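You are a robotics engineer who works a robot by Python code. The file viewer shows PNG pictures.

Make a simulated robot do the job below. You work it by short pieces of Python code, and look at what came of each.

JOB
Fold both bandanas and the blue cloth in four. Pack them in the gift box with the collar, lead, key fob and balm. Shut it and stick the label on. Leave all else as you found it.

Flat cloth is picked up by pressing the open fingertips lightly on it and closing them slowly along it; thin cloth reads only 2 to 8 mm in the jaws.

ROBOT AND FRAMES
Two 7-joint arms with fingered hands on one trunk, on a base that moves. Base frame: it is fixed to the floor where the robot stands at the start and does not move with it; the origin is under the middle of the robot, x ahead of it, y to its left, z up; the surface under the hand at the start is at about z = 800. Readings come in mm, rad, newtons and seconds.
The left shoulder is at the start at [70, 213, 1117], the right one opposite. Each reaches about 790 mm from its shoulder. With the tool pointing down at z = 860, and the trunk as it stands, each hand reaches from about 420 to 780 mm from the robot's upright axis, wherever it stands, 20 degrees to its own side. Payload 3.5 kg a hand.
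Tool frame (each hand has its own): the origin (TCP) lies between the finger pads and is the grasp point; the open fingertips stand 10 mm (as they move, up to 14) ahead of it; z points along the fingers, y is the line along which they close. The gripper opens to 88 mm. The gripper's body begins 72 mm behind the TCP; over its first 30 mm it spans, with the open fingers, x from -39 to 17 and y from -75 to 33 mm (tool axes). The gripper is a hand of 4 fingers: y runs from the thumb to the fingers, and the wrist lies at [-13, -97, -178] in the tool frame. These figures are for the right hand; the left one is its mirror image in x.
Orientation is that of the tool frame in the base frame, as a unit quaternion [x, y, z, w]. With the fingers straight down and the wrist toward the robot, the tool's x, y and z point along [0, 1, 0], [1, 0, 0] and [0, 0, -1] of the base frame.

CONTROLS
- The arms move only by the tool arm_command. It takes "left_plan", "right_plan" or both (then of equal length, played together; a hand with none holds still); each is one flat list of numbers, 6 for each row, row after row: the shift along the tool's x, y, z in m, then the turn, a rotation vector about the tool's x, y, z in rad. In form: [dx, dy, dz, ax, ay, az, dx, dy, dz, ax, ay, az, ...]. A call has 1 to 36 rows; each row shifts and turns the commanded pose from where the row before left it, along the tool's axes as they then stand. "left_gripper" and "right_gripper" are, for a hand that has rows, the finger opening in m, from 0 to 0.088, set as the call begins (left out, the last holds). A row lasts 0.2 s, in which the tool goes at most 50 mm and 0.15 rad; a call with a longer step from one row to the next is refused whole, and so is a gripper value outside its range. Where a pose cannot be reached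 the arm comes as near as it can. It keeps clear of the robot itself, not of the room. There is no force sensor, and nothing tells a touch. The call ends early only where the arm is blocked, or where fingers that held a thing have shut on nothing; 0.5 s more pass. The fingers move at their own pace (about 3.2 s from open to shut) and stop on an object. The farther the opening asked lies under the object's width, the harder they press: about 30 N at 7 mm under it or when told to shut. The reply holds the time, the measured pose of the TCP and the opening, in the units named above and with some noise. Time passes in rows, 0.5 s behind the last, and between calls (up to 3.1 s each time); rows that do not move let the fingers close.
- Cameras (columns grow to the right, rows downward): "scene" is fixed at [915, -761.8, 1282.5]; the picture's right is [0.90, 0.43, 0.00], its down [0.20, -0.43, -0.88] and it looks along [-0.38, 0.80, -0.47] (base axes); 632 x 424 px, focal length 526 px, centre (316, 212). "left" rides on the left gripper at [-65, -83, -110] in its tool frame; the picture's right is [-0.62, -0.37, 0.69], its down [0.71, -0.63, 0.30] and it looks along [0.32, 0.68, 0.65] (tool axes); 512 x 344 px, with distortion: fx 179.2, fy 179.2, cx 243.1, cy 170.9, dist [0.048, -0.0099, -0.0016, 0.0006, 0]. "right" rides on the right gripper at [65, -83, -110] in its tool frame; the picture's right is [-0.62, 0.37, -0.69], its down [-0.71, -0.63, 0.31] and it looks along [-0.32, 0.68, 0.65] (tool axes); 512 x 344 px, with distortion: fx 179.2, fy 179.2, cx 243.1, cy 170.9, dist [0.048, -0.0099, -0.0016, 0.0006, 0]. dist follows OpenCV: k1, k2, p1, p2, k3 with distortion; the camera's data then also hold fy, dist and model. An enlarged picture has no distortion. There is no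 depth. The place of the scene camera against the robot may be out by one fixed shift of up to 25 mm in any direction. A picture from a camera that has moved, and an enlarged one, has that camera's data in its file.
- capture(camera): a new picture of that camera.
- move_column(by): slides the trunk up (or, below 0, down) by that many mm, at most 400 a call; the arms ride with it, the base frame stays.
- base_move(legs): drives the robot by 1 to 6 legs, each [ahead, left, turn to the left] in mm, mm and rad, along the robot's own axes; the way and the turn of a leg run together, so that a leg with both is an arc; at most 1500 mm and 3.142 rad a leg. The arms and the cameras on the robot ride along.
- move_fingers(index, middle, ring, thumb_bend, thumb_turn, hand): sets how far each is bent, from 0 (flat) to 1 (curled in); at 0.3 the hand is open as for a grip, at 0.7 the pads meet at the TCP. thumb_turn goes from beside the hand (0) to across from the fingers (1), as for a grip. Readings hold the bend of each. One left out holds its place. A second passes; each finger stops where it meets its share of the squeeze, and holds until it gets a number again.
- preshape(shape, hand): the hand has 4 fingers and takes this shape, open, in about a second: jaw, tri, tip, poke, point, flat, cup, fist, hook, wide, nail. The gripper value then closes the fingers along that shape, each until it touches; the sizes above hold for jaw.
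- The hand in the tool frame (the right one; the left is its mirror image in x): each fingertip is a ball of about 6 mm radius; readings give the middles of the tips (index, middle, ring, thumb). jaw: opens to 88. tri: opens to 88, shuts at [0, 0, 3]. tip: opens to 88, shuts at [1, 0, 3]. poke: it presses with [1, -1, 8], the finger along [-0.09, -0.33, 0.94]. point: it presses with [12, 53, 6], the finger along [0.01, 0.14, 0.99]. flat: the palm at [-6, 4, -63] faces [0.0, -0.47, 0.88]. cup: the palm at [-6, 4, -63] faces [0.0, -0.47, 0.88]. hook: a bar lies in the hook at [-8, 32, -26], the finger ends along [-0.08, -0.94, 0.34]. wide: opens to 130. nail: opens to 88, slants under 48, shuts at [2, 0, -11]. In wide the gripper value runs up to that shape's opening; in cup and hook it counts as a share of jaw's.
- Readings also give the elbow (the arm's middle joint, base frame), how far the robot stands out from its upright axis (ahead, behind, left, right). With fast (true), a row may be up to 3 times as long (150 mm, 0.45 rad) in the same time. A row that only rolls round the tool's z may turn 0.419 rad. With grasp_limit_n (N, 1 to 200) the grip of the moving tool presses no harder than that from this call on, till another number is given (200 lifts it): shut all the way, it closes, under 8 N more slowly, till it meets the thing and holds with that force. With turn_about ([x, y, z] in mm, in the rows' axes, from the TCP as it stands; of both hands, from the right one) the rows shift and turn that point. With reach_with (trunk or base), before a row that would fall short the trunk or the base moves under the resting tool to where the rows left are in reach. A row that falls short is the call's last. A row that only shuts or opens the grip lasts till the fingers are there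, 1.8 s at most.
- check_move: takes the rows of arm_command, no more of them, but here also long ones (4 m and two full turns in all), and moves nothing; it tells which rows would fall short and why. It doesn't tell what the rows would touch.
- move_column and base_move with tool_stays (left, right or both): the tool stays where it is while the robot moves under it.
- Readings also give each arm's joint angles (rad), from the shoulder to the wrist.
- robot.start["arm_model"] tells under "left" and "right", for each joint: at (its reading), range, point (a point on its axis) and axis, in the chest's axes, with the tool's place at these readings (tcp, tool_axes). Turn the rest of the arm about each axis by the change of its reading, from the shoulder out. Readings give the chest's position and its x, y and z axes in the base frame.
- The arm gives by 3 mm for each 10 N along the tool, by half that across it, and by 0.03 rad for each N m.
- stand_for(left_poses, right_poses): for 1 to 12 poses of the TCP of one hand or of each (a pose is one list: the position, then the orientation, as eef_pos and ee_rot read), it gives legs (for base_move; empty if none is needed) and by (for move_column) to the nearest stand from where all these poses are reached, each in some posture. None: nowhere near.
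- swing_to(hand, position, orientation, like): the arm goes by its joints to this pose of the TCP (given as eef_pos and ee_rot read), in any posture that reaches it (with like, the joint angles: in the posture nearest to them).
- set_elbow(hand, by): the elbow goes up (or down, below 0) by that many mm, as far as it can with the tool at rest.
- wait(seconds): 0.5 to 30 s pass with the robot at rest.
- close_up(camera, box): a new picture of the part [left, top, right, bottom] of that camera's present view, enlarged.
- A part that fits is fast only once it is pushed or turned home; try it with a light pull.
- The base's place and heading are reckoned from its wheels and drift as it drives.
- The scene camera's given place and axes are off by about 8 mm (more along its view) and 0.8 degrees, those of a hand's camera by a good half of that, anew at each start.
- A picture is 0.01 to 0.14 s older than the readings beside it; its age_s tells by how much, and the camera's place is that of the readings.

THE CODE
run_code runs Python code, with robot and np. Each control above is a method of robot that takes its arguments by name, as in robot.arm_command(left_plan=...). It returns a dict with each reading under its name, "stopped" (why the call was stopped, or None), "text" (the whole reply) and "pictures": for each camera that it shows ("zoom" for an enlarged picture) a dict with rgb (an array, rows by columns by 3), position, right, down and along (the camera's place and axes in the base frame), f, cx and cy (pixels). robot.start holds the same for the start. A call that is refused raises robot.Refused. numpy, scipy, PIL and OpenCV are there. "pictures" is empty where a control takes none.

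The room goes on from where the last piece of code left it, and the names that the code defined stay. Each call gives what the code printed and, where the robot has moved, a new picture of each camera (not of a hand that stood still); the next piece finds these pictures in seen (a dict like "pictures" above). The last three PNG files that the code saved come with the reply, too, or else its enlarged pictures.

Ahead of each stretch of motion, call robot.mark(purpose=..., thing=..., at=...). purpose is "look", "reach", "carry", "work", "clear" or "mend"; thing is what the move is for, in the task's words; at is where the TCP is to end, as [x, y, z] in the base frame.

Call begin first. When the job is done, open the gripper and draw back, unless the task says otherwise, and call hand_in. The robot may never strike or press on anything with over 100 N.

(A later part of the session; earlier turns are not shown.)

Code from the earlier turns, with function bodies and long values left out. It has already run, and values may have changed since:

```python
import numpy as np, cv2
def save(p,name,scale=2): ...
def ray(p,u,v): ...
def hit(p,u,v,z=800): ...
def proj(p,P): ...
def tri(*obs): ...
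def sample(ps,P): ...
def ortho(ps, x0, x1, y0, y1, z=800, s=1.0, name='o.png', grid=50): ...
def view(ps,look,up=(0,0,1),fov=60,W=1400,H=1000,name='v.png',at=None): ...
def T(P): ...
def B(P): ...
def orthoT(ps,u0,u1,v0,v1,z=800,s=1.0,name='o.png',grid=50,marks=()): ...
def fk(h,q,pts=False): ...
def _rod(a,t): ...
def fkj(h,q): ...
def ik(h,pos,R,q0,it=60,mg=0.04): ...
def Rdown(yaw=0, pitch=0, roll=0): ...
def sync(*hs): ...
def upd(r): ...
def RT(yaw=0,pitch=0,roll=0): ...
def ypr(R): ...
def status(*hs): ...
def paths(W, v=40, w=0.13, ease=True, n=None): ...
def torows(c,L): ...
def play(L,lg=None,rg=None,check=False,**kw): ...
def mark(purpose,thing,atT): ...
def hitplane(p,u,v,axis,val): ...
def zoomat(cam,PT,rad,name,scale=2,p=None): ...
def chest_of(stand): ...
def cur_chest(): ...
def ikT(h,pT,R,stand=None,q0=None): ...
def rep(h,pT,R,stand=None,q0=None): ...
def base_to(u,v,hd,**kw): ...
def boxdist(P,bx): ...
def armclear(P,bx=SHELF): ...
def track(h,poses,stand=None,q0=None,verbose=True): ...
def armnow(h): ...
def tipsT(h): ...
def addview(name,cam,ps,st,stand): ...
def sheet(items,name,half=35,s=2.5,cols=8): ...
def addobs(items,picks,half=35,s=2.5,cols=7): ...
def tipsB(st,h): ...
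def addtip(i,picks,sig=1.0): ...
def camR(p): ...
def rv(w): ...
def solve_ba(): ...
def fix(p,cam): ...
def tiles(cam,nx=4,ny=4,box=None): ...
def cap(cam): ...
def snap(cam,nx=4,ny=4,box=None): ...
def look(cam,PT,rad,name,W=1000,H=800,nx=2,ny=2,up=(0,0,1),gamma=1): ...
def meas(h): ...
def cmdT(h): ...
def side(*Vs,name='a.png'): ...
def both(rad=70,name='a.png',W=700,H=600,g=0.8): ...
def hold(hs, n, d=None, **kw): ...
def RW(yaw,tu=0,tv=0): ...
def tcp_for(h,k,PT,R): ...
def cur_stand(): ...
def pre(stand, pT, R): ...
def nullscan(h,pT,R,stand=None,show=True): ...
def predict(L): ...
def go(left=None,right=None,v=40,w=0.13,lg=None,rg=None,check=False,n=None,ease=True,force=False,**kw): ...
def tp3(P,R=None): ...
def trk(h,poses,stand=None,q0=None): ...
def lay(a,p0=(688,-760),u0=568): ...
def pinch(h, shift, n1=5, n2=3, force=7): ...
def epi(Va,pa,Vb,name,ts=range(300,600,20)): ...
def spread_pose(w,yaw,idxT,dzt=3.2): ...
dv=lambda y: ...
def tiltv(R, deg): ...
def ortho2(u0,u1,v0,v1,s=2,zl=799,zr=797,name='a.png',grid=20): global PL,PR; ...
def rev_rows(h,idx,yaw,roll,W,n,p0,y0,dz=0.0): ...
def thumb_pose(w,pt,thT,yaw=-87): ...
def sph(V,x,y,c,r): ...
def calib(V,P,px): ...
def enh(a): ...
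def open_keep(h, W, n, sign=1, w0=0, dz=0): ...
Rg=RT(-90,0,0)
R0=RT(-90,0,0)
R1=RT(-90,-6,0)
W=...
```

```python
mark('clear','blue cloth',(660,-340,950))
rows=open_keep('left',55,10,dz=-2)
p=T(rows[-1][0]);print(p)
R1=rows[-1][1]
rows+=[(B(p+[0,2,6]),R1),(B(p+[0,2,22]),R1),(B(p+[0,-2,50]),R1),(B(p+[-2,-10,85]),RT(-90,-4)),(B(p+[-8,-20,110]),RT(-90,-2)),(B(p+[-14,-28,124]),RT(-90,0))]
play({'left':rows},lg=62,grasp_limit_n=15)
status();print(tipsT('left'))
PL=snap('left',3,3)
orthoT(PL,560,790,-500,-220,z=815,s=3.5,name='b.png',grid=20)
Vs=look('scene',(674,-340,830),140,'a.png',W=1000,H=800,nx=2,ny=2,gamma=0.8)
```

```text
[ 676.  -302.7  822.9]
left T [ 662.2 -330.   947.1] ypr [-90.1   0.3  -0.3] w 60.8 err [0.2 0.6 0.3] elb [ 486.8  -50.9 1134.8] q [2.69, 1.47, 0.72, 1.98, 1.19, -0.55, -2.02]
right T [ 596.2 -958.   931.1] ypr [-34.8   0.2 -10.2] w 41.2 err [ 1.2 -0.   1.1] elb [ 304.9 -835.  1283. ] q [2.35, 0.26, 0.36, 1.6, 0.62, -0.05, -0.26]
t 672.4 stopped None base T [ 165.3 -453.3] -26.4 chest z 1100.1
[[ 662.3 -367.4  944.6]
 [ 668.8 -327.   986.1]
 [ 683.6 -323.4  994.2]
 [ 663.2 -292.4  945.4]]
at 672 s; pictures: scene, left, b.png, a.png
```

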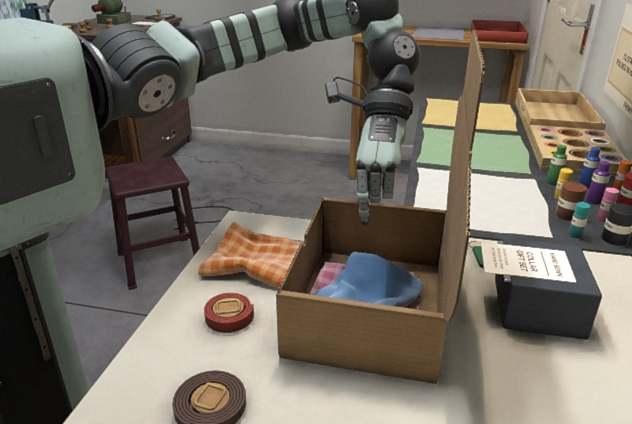

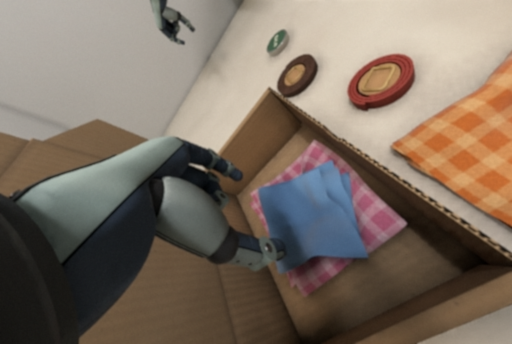

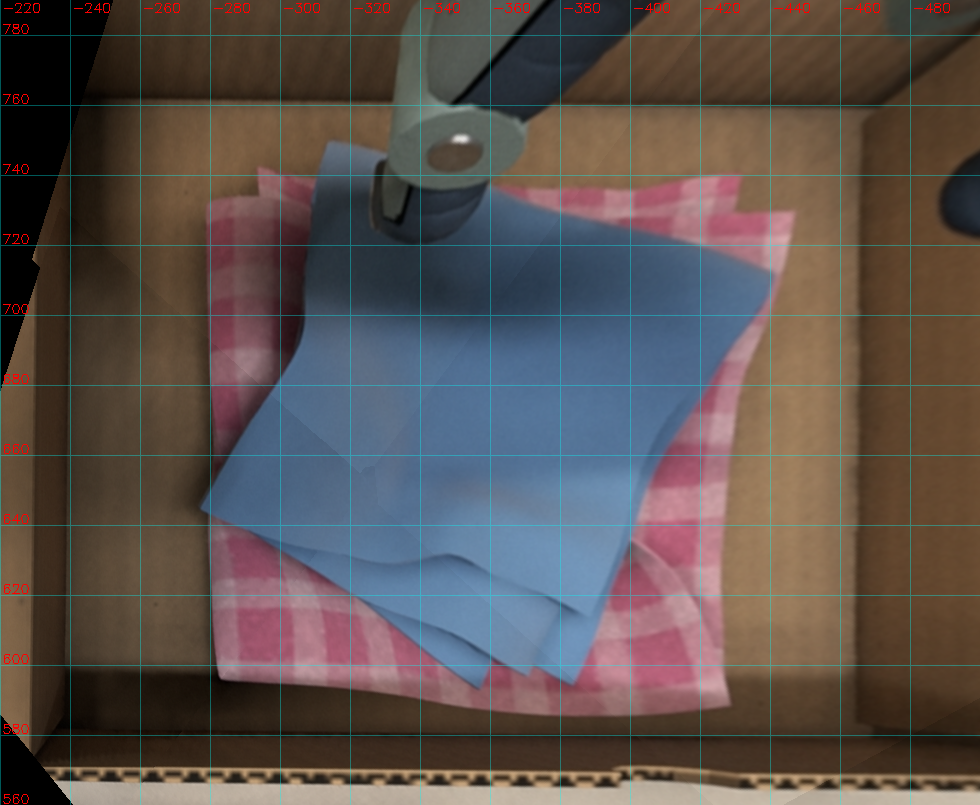

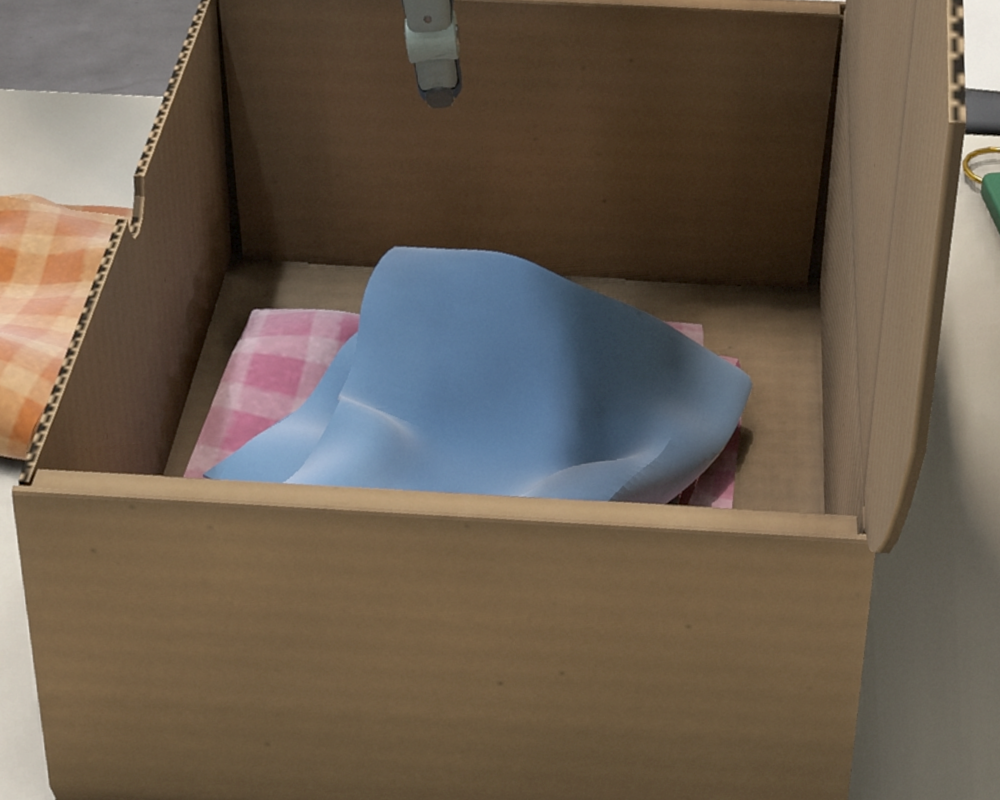

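```python
Vl=look('left',(670,-345,820),110,'b.png',W=1100,H=900,nx=3,ny=3,gamma=0.65)
Vs=look('scene',(670,-335,830),90,'a.png',W=1000,H=700,nx=2,ny=2,gamma=0.7)
```

```text
at 672 s; pictures: b.png, a.png
```

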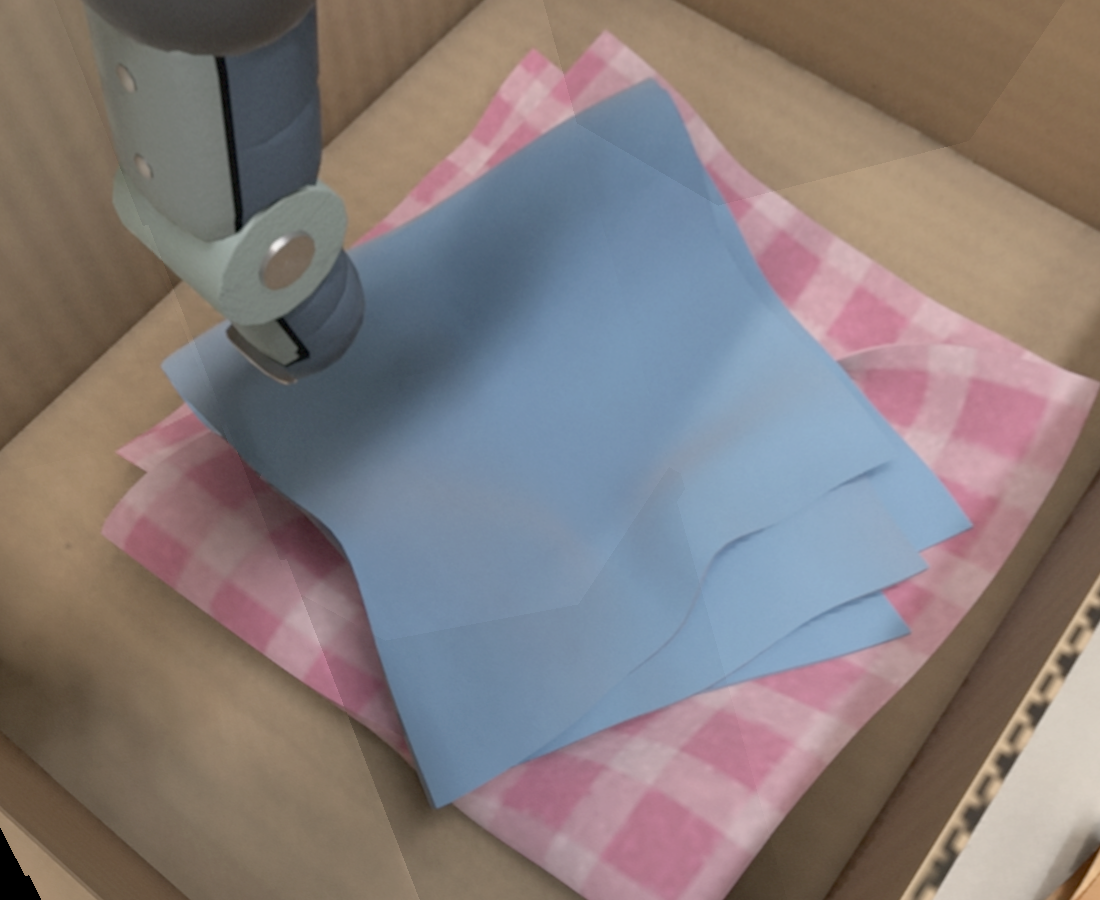

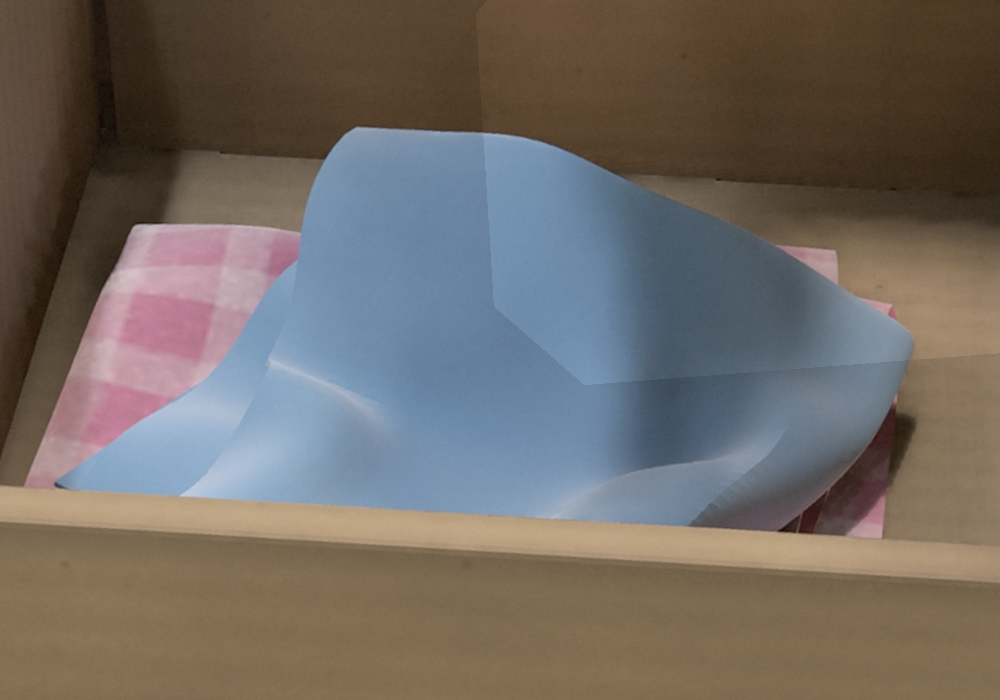

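```python
for a,b in [((356,127),(436,806)),((912,345),(163,366)),((525,137),(350,560)),((57,487),(909,633)),((270,360),(715,555)),((133,225),(722,898)),((835,250),(104,530))]:
    X,res=tri((Vs,*a),(Vl,*b));print(a,b,T(X).round(),res)
```

```text
(356, 127) (436, 806) [ 639. -275.  838.] [1.9, 1.9]
(912, 345) (163, 366) [ 745. -313.  821.] [0.6, 0.6]
(525, 137) (350, 560) [ 673. -296.  852.] [1.9, 1.9]
(57, 487) (909, 633) [ 593. -358.  811.] [0.4, 0.4]
(270, 360) (715, 555) [ 629. -342.  830.] [0.3, 0.3]
(133, 225) (722, 898) [ 596. -293.  824.] [0.3, 0.3]
(835, 250) (104, 530) [ 730. -280.  818.] [0.4, 0.4]
at 672 s; pictures: none, as the robot has not moved
```

```python
mark('reach','orange bandana',(478,-300,860))
print(pre((60,-420,-5),(478,-124,947),RT(-68))[0])
base_to(60,-420,-5)
status()
Vl=look('left',(835,-185,800),90,'b.png',W=1100,H=850,nx=2,ny=2,gamma=0.7)
Vs=look('scene',(835,-185,800),70,'a.png',W=1000,H=800,nx=1,ny=1,gamma=0.8)
PL=snap('left',3,3)
orthoT(PL,380,600,-460,-160,z=802,s=3.5,name='c.png',grid=20)
```

```text
[ 662.5 -330.3  947. ]
left T [ 473.2 -119.7  946.3] ypr [-67.8   0.4  -0.4] w 60.8 err [0. 0. 0.] elb [ 204.7   72.7 1134.9] q [2.69, 1.47, 0.72, 1.98, 1.19, -0.55, -2.02]
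right T [ 650.8 -723.5  931. ] ypr [-12.5   0.2 -10.1] w 41.2 err [0. 0. 0.] elb [ 335.3 -720.9 1283.1] q [2.35, 0.26, 0.36, 1.6, 0.62, -0.05, -0.26]
t 674.5 stopped None base T [  63.1 -423.2] -3.9 chest z 1100.1
at 675 s; pictures: scene, right, left, b.png, a.png, c.png
```

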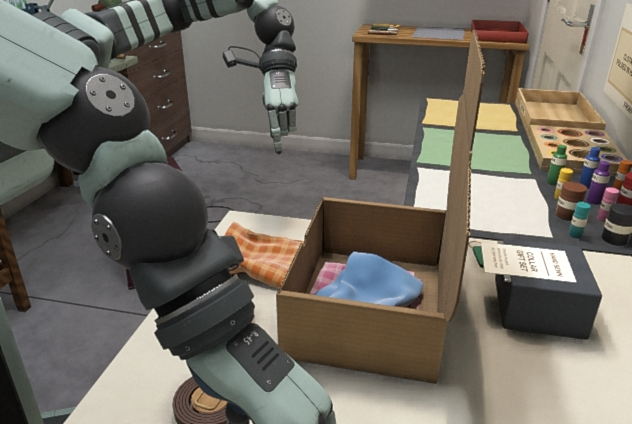

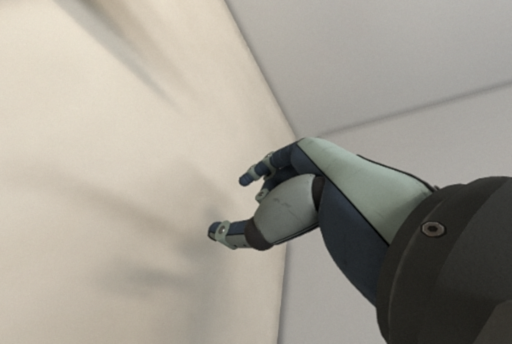

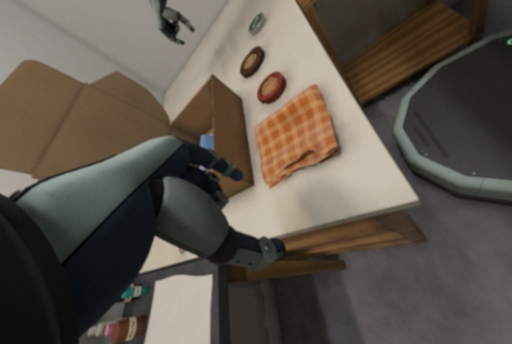

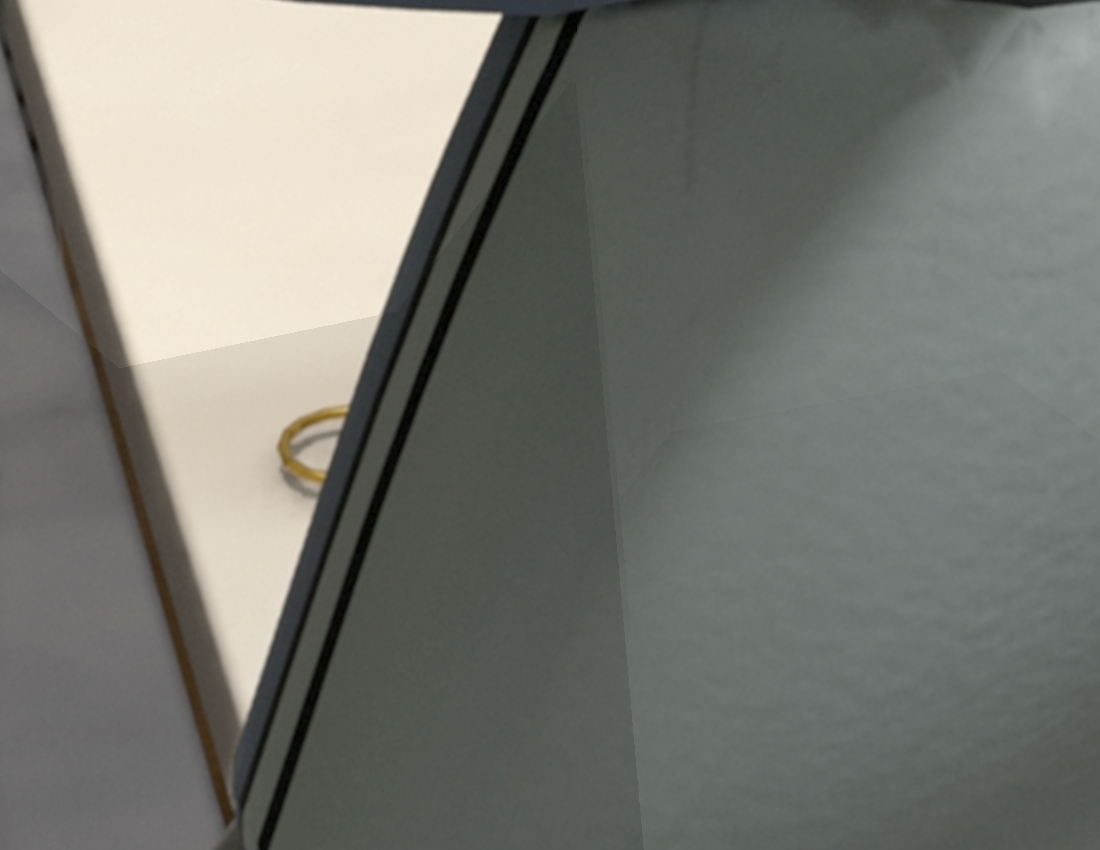

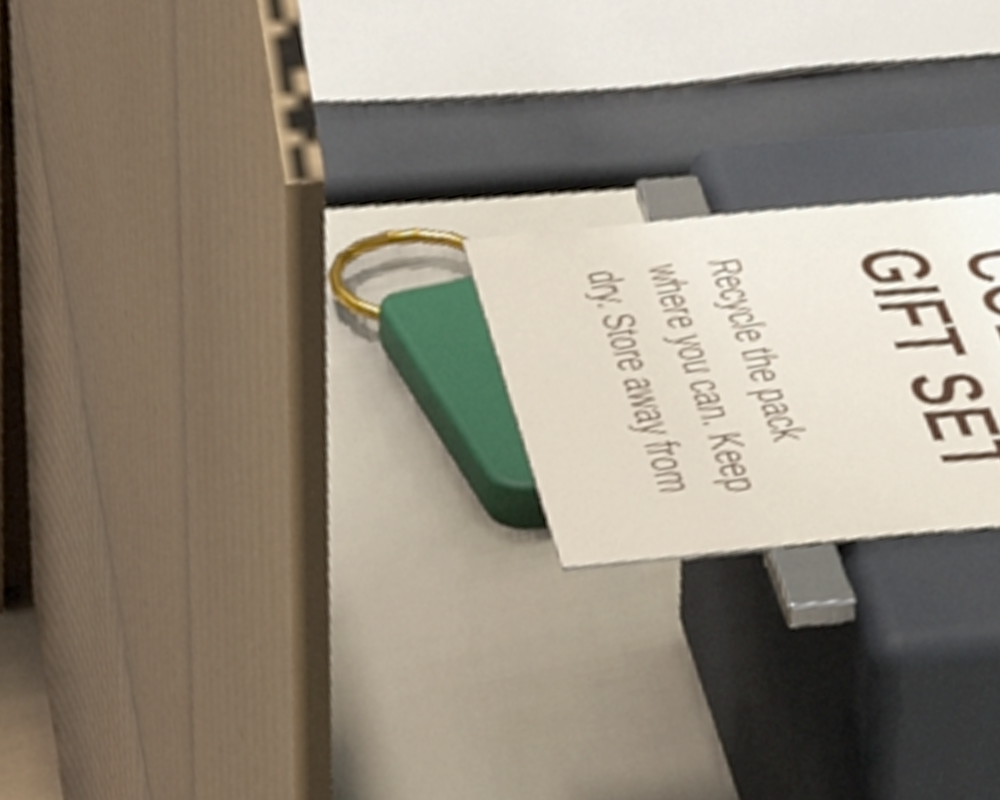

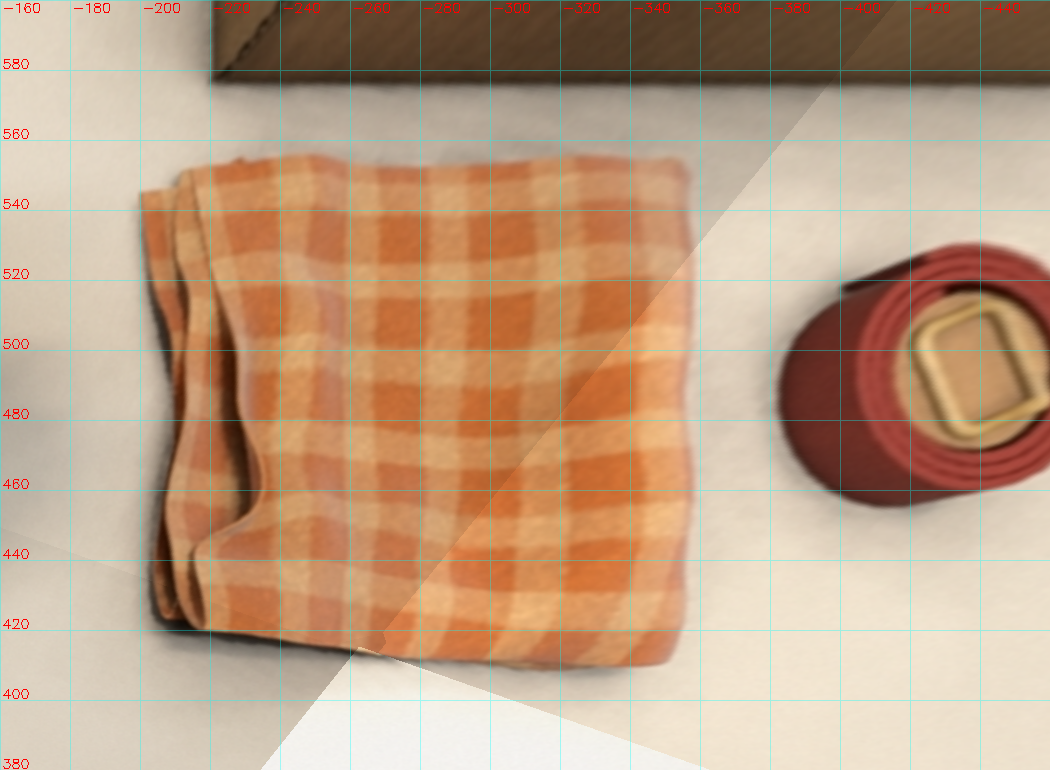

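```python
mark('reach','orange bandana',(482,-318,848))
W=[((478,-230,920),RT(-84)),((482,-312,850),RT(-90))]
go(left=W,v=40,check=True)
go(left=W,v=40)
status();print(tipsT('left'))
PL=snap('left',3,3)
orthoT(PL,390,590,-460,-220,z=802,s=4.2,name='c.png',grid=20)
Vl=look('left',(482,-330,805),90,'b.png',W=1100,H=850,nx=3,ny=3,gamma=0.8)
```

```text
left {'shelf': 600, 'wing': 269, 'lid': 269} ik miss 0
7 rows: every row is in reach
left T [ 482.  -311.5  849.7] ypr [-89.9  -0.1  -0.1] w 60.8 err [-0.   0.5 -0.3] elb [ 347.2  -16.4 1182.9] q [2.08, 0.87, 0.8, 2.05, 0.48, -0.35, -1.84]
right T [ 650.5 -723.9  930.9] ypr [-12.5   0.2 -10.1] w 41.2 err [-0.3 -0.4 -0.1] elb [ 334.6 -720.6 1282.9] q [2.35, 0.26, 0.36, 1.6, 0.62, -0.05, -0.25]
t 677.0 stopped None base T [  63.1 -423.2] -3.9 chest z 1099.6
[[ 482.2 -348.8  847. ]
 [ 488.4 -308.8  888.7]
 [ 503.2 -305.2  896.9]
 [ 482.8 -273.9  848.3]]
at 677 s; pictures: scene, left, c.png, b.png
```

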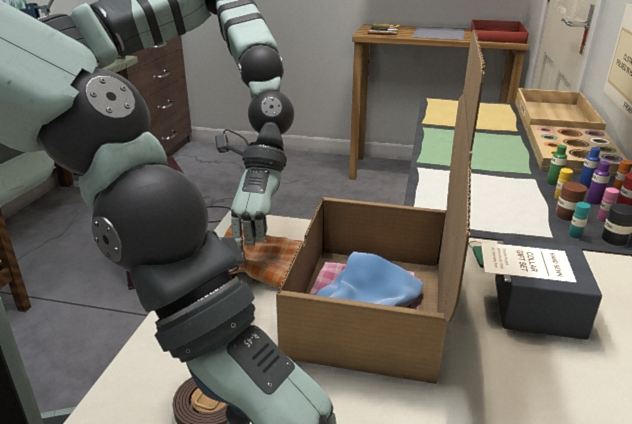

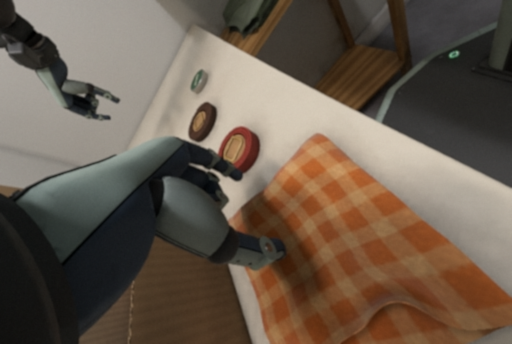

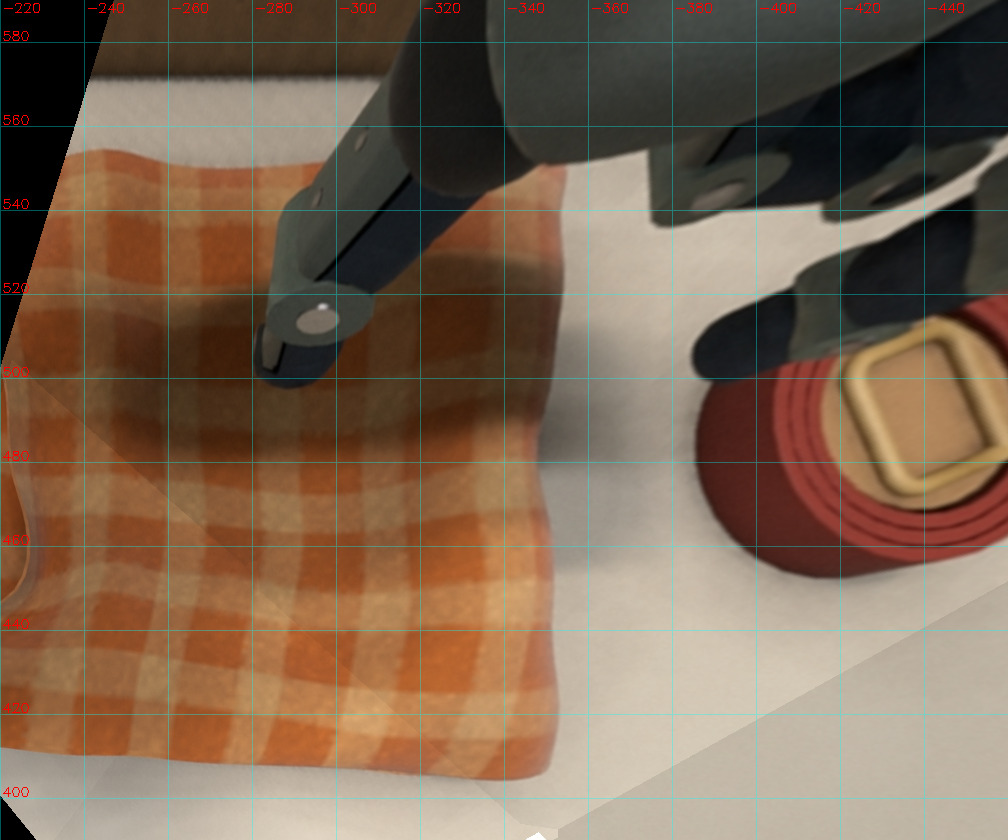

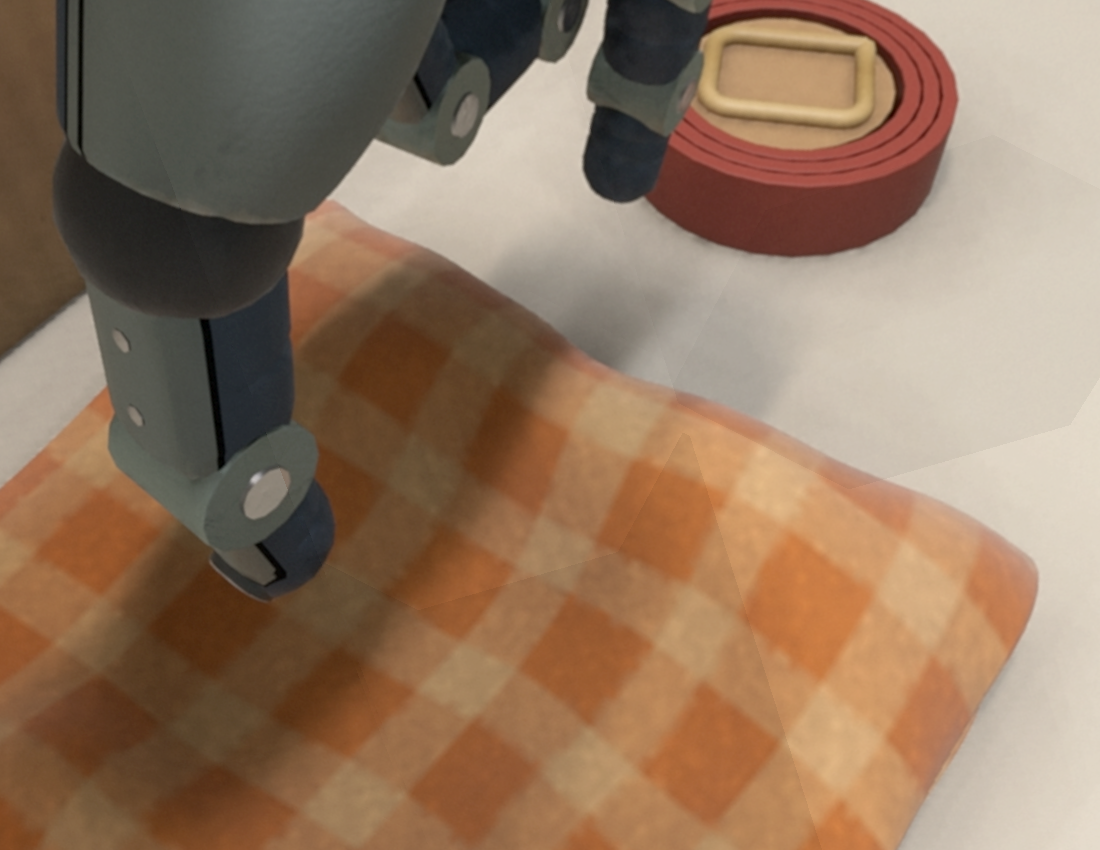

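```python
Rg=RT(-90,-1.0,0)
mark('reach','orange bandana',(479,-318,806))
go(left=[((479,-318,820),Rg),((479,-318,806),Rg)],v=[22,7])
status();print(tipsT('left'))
Vl=look('left',(479,-320,803),80,'b.png',W=1100,H=850,nx=3,ny=3,gamma=0.7)
```

```text
left T [ 479.5 -317.9  809. ] ypr [-89.9  -0.8   0.2] w 60.0 err [0.5 0.1 3. ] elb [ 364.9  -28.8 1165.9] q [1.97, 0.81, 0.77, 2.02, 0.41, -0.26, -1.88]
right T [ 650.1 -723.8  931. ] ypr [-12.5   0.2 -10.1] w 41.2 err [-0.7 -0.4  0. ] elb [ 334.6 -720.6 1282.9] q [2.35, 0.26, 0.36, 1.6, 0.62, -0.05, -0.26]
t 678.4 stopped None base T [  63.1 -423.2] -3.9 chest z 1099.7
[[ 479.3 -354.   804.9]
 [ 485.7 -315.6  848.1]
 [ 500.5 -312.1  856.4]
 [ 480.3 -280.3  808.1]]
at 678 s; pictures: scene, left, b.png
```

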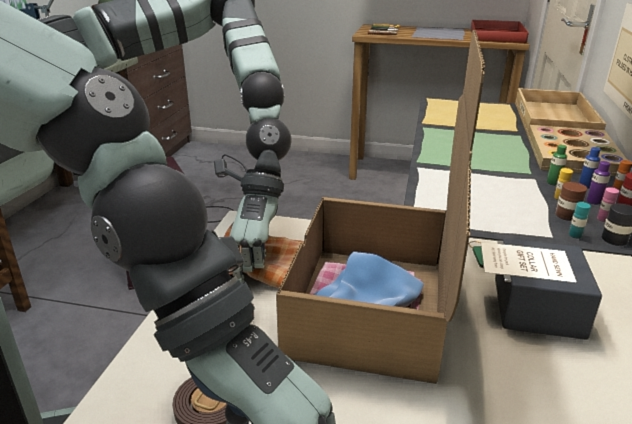

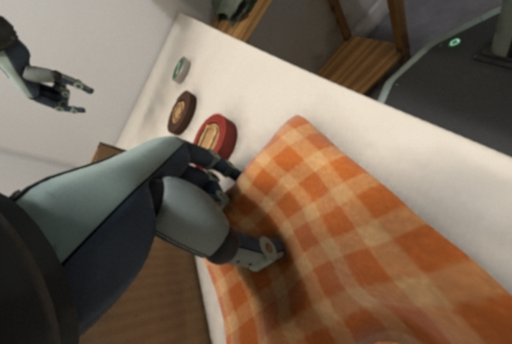

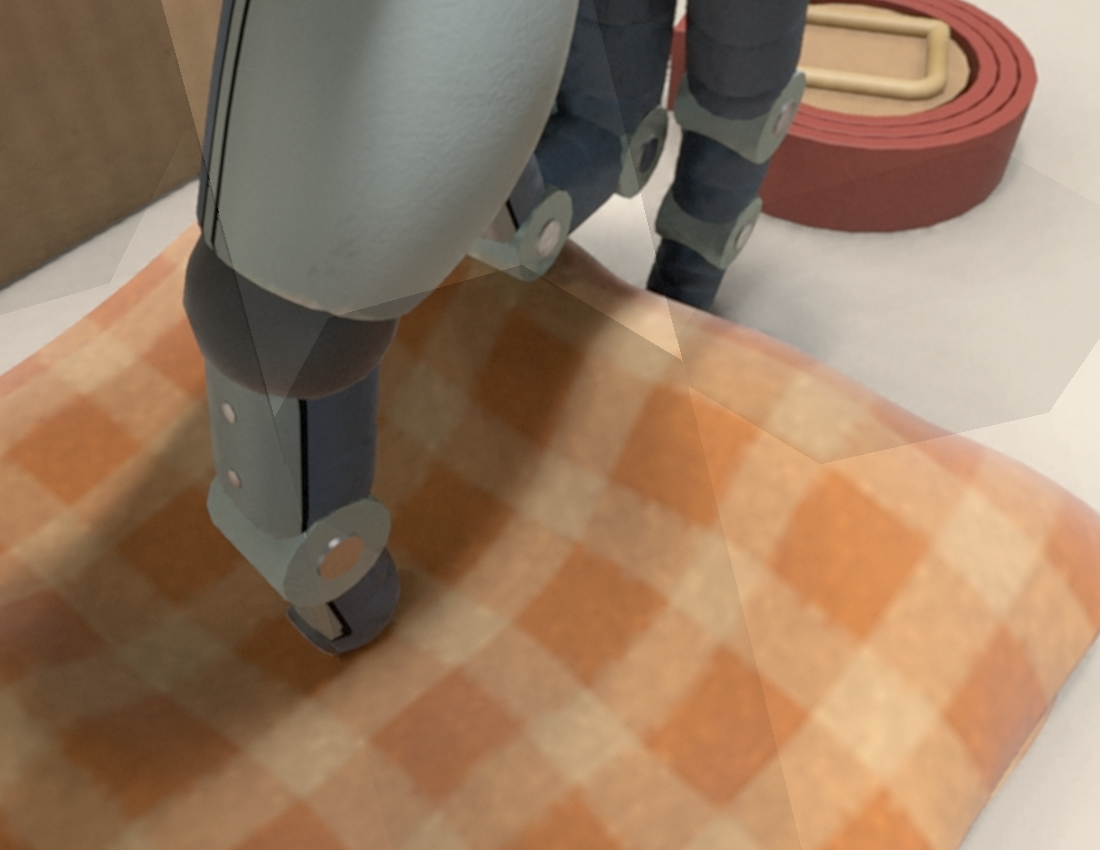

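```python
mark('work','orange bandana',(479,-291,807.5))
pinch('left',np.r_[-27*dv(-90)[:2],1.5],n1=12,n2=4,force=8)
status();print(tipsT('left'))
Vl=look('left',T(meas('left')[0]),90,'b.png',W=1100,H=850,nx=3,ny=3,gamma=0.7)
```

```text
left T [ 480.  -291.8  811.3] ypr [-89.9  -1.    0.3] w 0.0 err [ 1.  -0.8  3.8] elb [ 349.   -12.8 1167.9] q [2.02, 0.88, 0.72, 2.02, 0.43, -0.31, -1.94]
right T [ 650.4 -724.4  930.7] ypr [-12.5   0.2 -10.1] w 41.2 err [-0.4 -0.9 -0.3] elb [ 334.6 -720.6 1282.9] q [2.35, 0.26, 0.36, 1.6, 0.62, -0.05, -0.26]
t 682.1 stopped None base T [  63.1 -423.2] -3.9 chest z 1099.6
[[ 478.8 -298.9  807.8]
 [ 486.6 -290.3  852.8]
 [ 500.4 -287.1  860.5]
 [ 480.9 -284.5  807.6]]
at 682 s; pictures: scene, left, b.png
```

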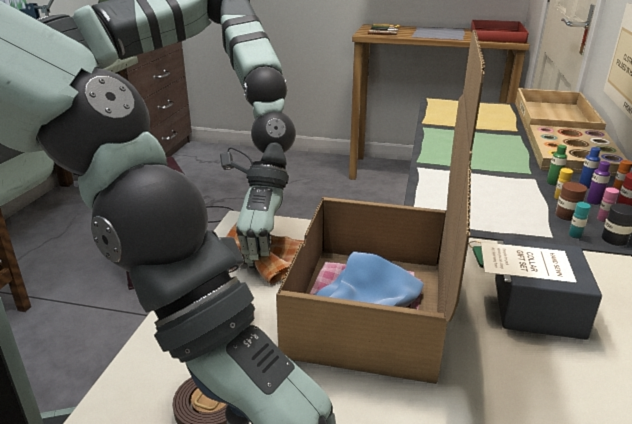

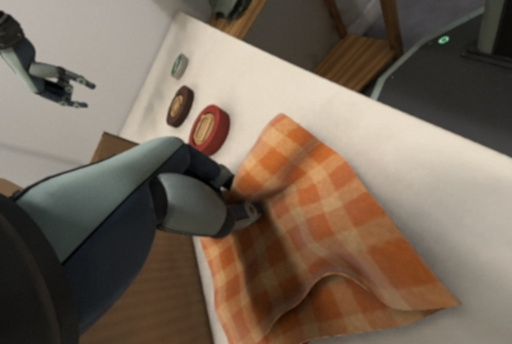

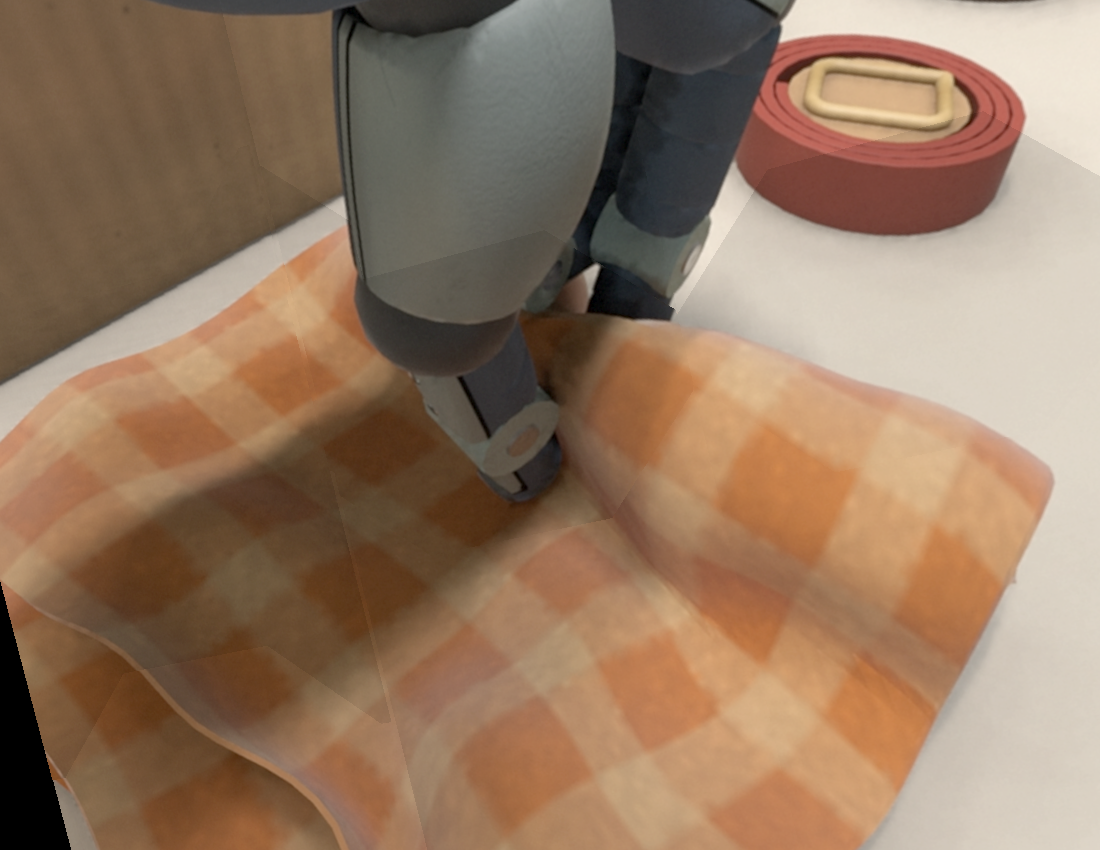

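```python
mark('carry','orange bandana',(672,-368,835))
Rg=RT(-90,0,0)
go(left=[((479,-287,835),Rg),((479,-275,890),Rg),((481,-268,925),Rg)],v=[12,20,22],grasp_limit_n=18)
status();print(tipsT('left'))
Vl=look('left',T(meas('left')[0])+[0,0,-45],120,'b.png',W=1000,H=800,nx=3,ny=3,gamma=0.8)
Vs=look('scene',T(meas('left')[0])+[0,0,-55],120,'a.png',W=900,H=700,nx=1,ny=1,gamma=0.8)
```

```text
left T [ 481.1 -267.   924.2] ypr [-89.9  -0.4  -0.3] w 0.0 err [ 0.1  1.  -0.8] elb [ 300.3   11.7 1209. ] q [2.35, 1.0, 0.78, 2.06, 0.65, -0.56, -1.85]
right T [ 650.5 -723.7  930.9] ypr [-12.4   0.2 -10.1] w 41.2 err [-0.3 -0.2 -0.1] elb [ 334.6 -720.6 1282.9] q [2.35, 0.26, 0.36, 1.6, 0.62, -0.05, -0.25]
t 685.1 stopped None base T [  63.1 -423.2] -3.9 chest z 1099.9
[[ 480.2 -273.   920.3]
 [ 488.4 -265.1  973.8]
 [ 503.7 -264.   979.2]
 [ 482.5 -262.   922.2]]
at 687 s; pictures: scene, left, b.png, a.png
```

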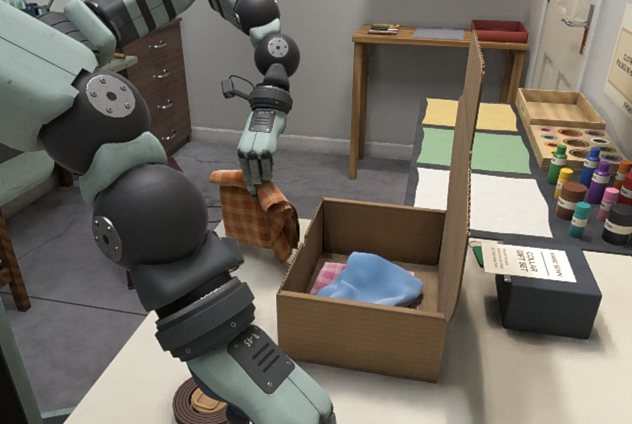

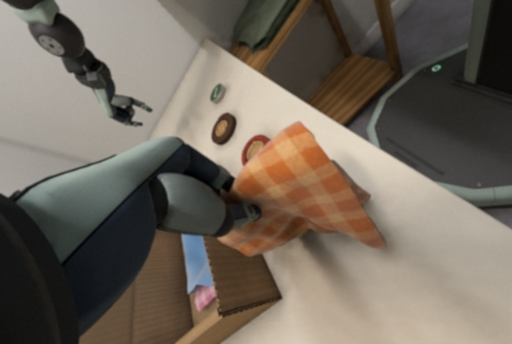

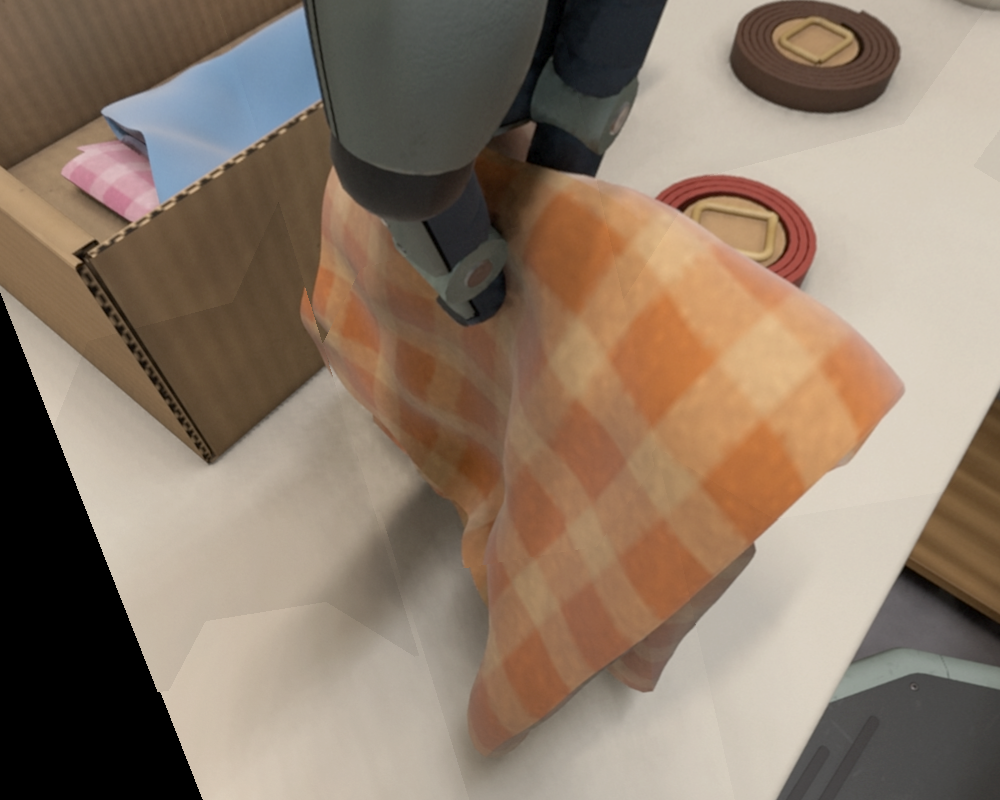

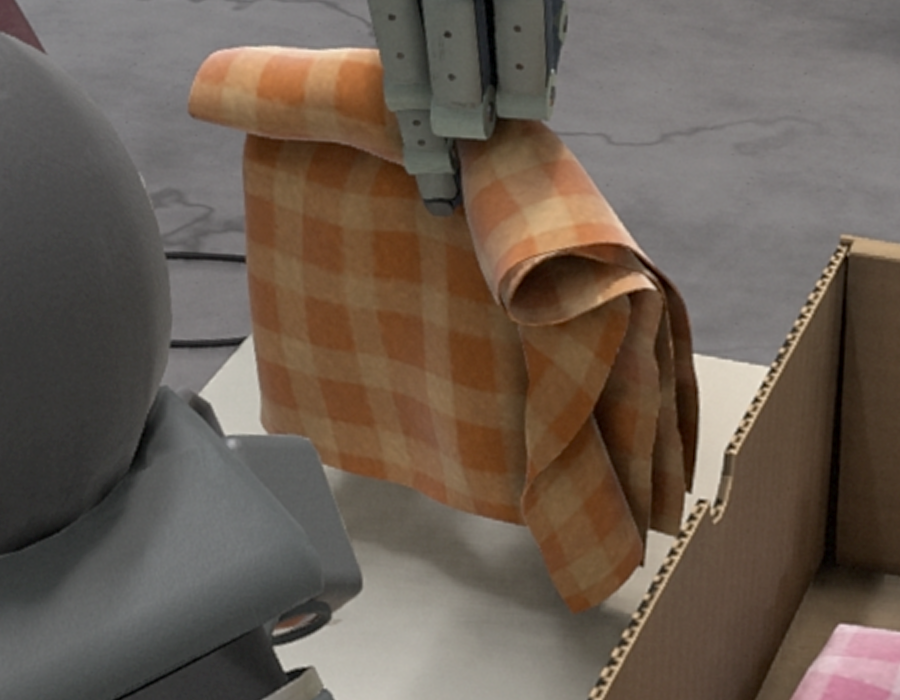

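```python
Rg=RT(-90,0,0)
W=[((490,-270,1000),Rg),((560,-275,1038),Rg),((672,-285,1030),Rg)]
go(left=W,v=32,check=True)
go(left=W,v=32)
status();print(tipsT('left'))
Vl=look('left',T(meas('left')[0])+[0,0,-100],170,'b.png',W=1100,H=900,nx=3,ny=3,gamma=0.8)
Vs=look('scene',T(meas('left')[0])+[0,0,-90],160,'a.png',W=1000,H=900,nx=2,ny=2,gamma=0.8)
```

```text
left {'shelf': 620, 'wing': 105, 'lid': 79} ik miss 0
10 rows: every row is in reach
left T [ 671.9 -285.2 1030.4] ypr [-89.9  -0.    0. ] w 0.0 err [-0.1 -0.2  0.4] elb [ 394.7 -139.5 1238.1] q [2.16, 0.38, 0.72, 0.93, 0.51, -1.26, -1.88]
right T [ 650.3 -724.1  931.3] ypr [-12.5   0.2 -10.1] w 41.2 err [-0.5 -0.6  0.3] elb [ 334.2 -721.8 1284. ] q [2.35, 0.26, 0.36, 1.61, 0.62, -0.05, -0.25]
t 689.4 stopped None base T [  63.1 -423.2] -3.9 chest z 1100.0
[[ 671.1 -291.3 1026.5]
 [ 678.9 -282.9 1080. ]
 [ 694.2 -281.8 1085.5]
 [ 674.5 -279.  1028.6]]
at 690 s; pictures: scene, left, b.png, a.png
```

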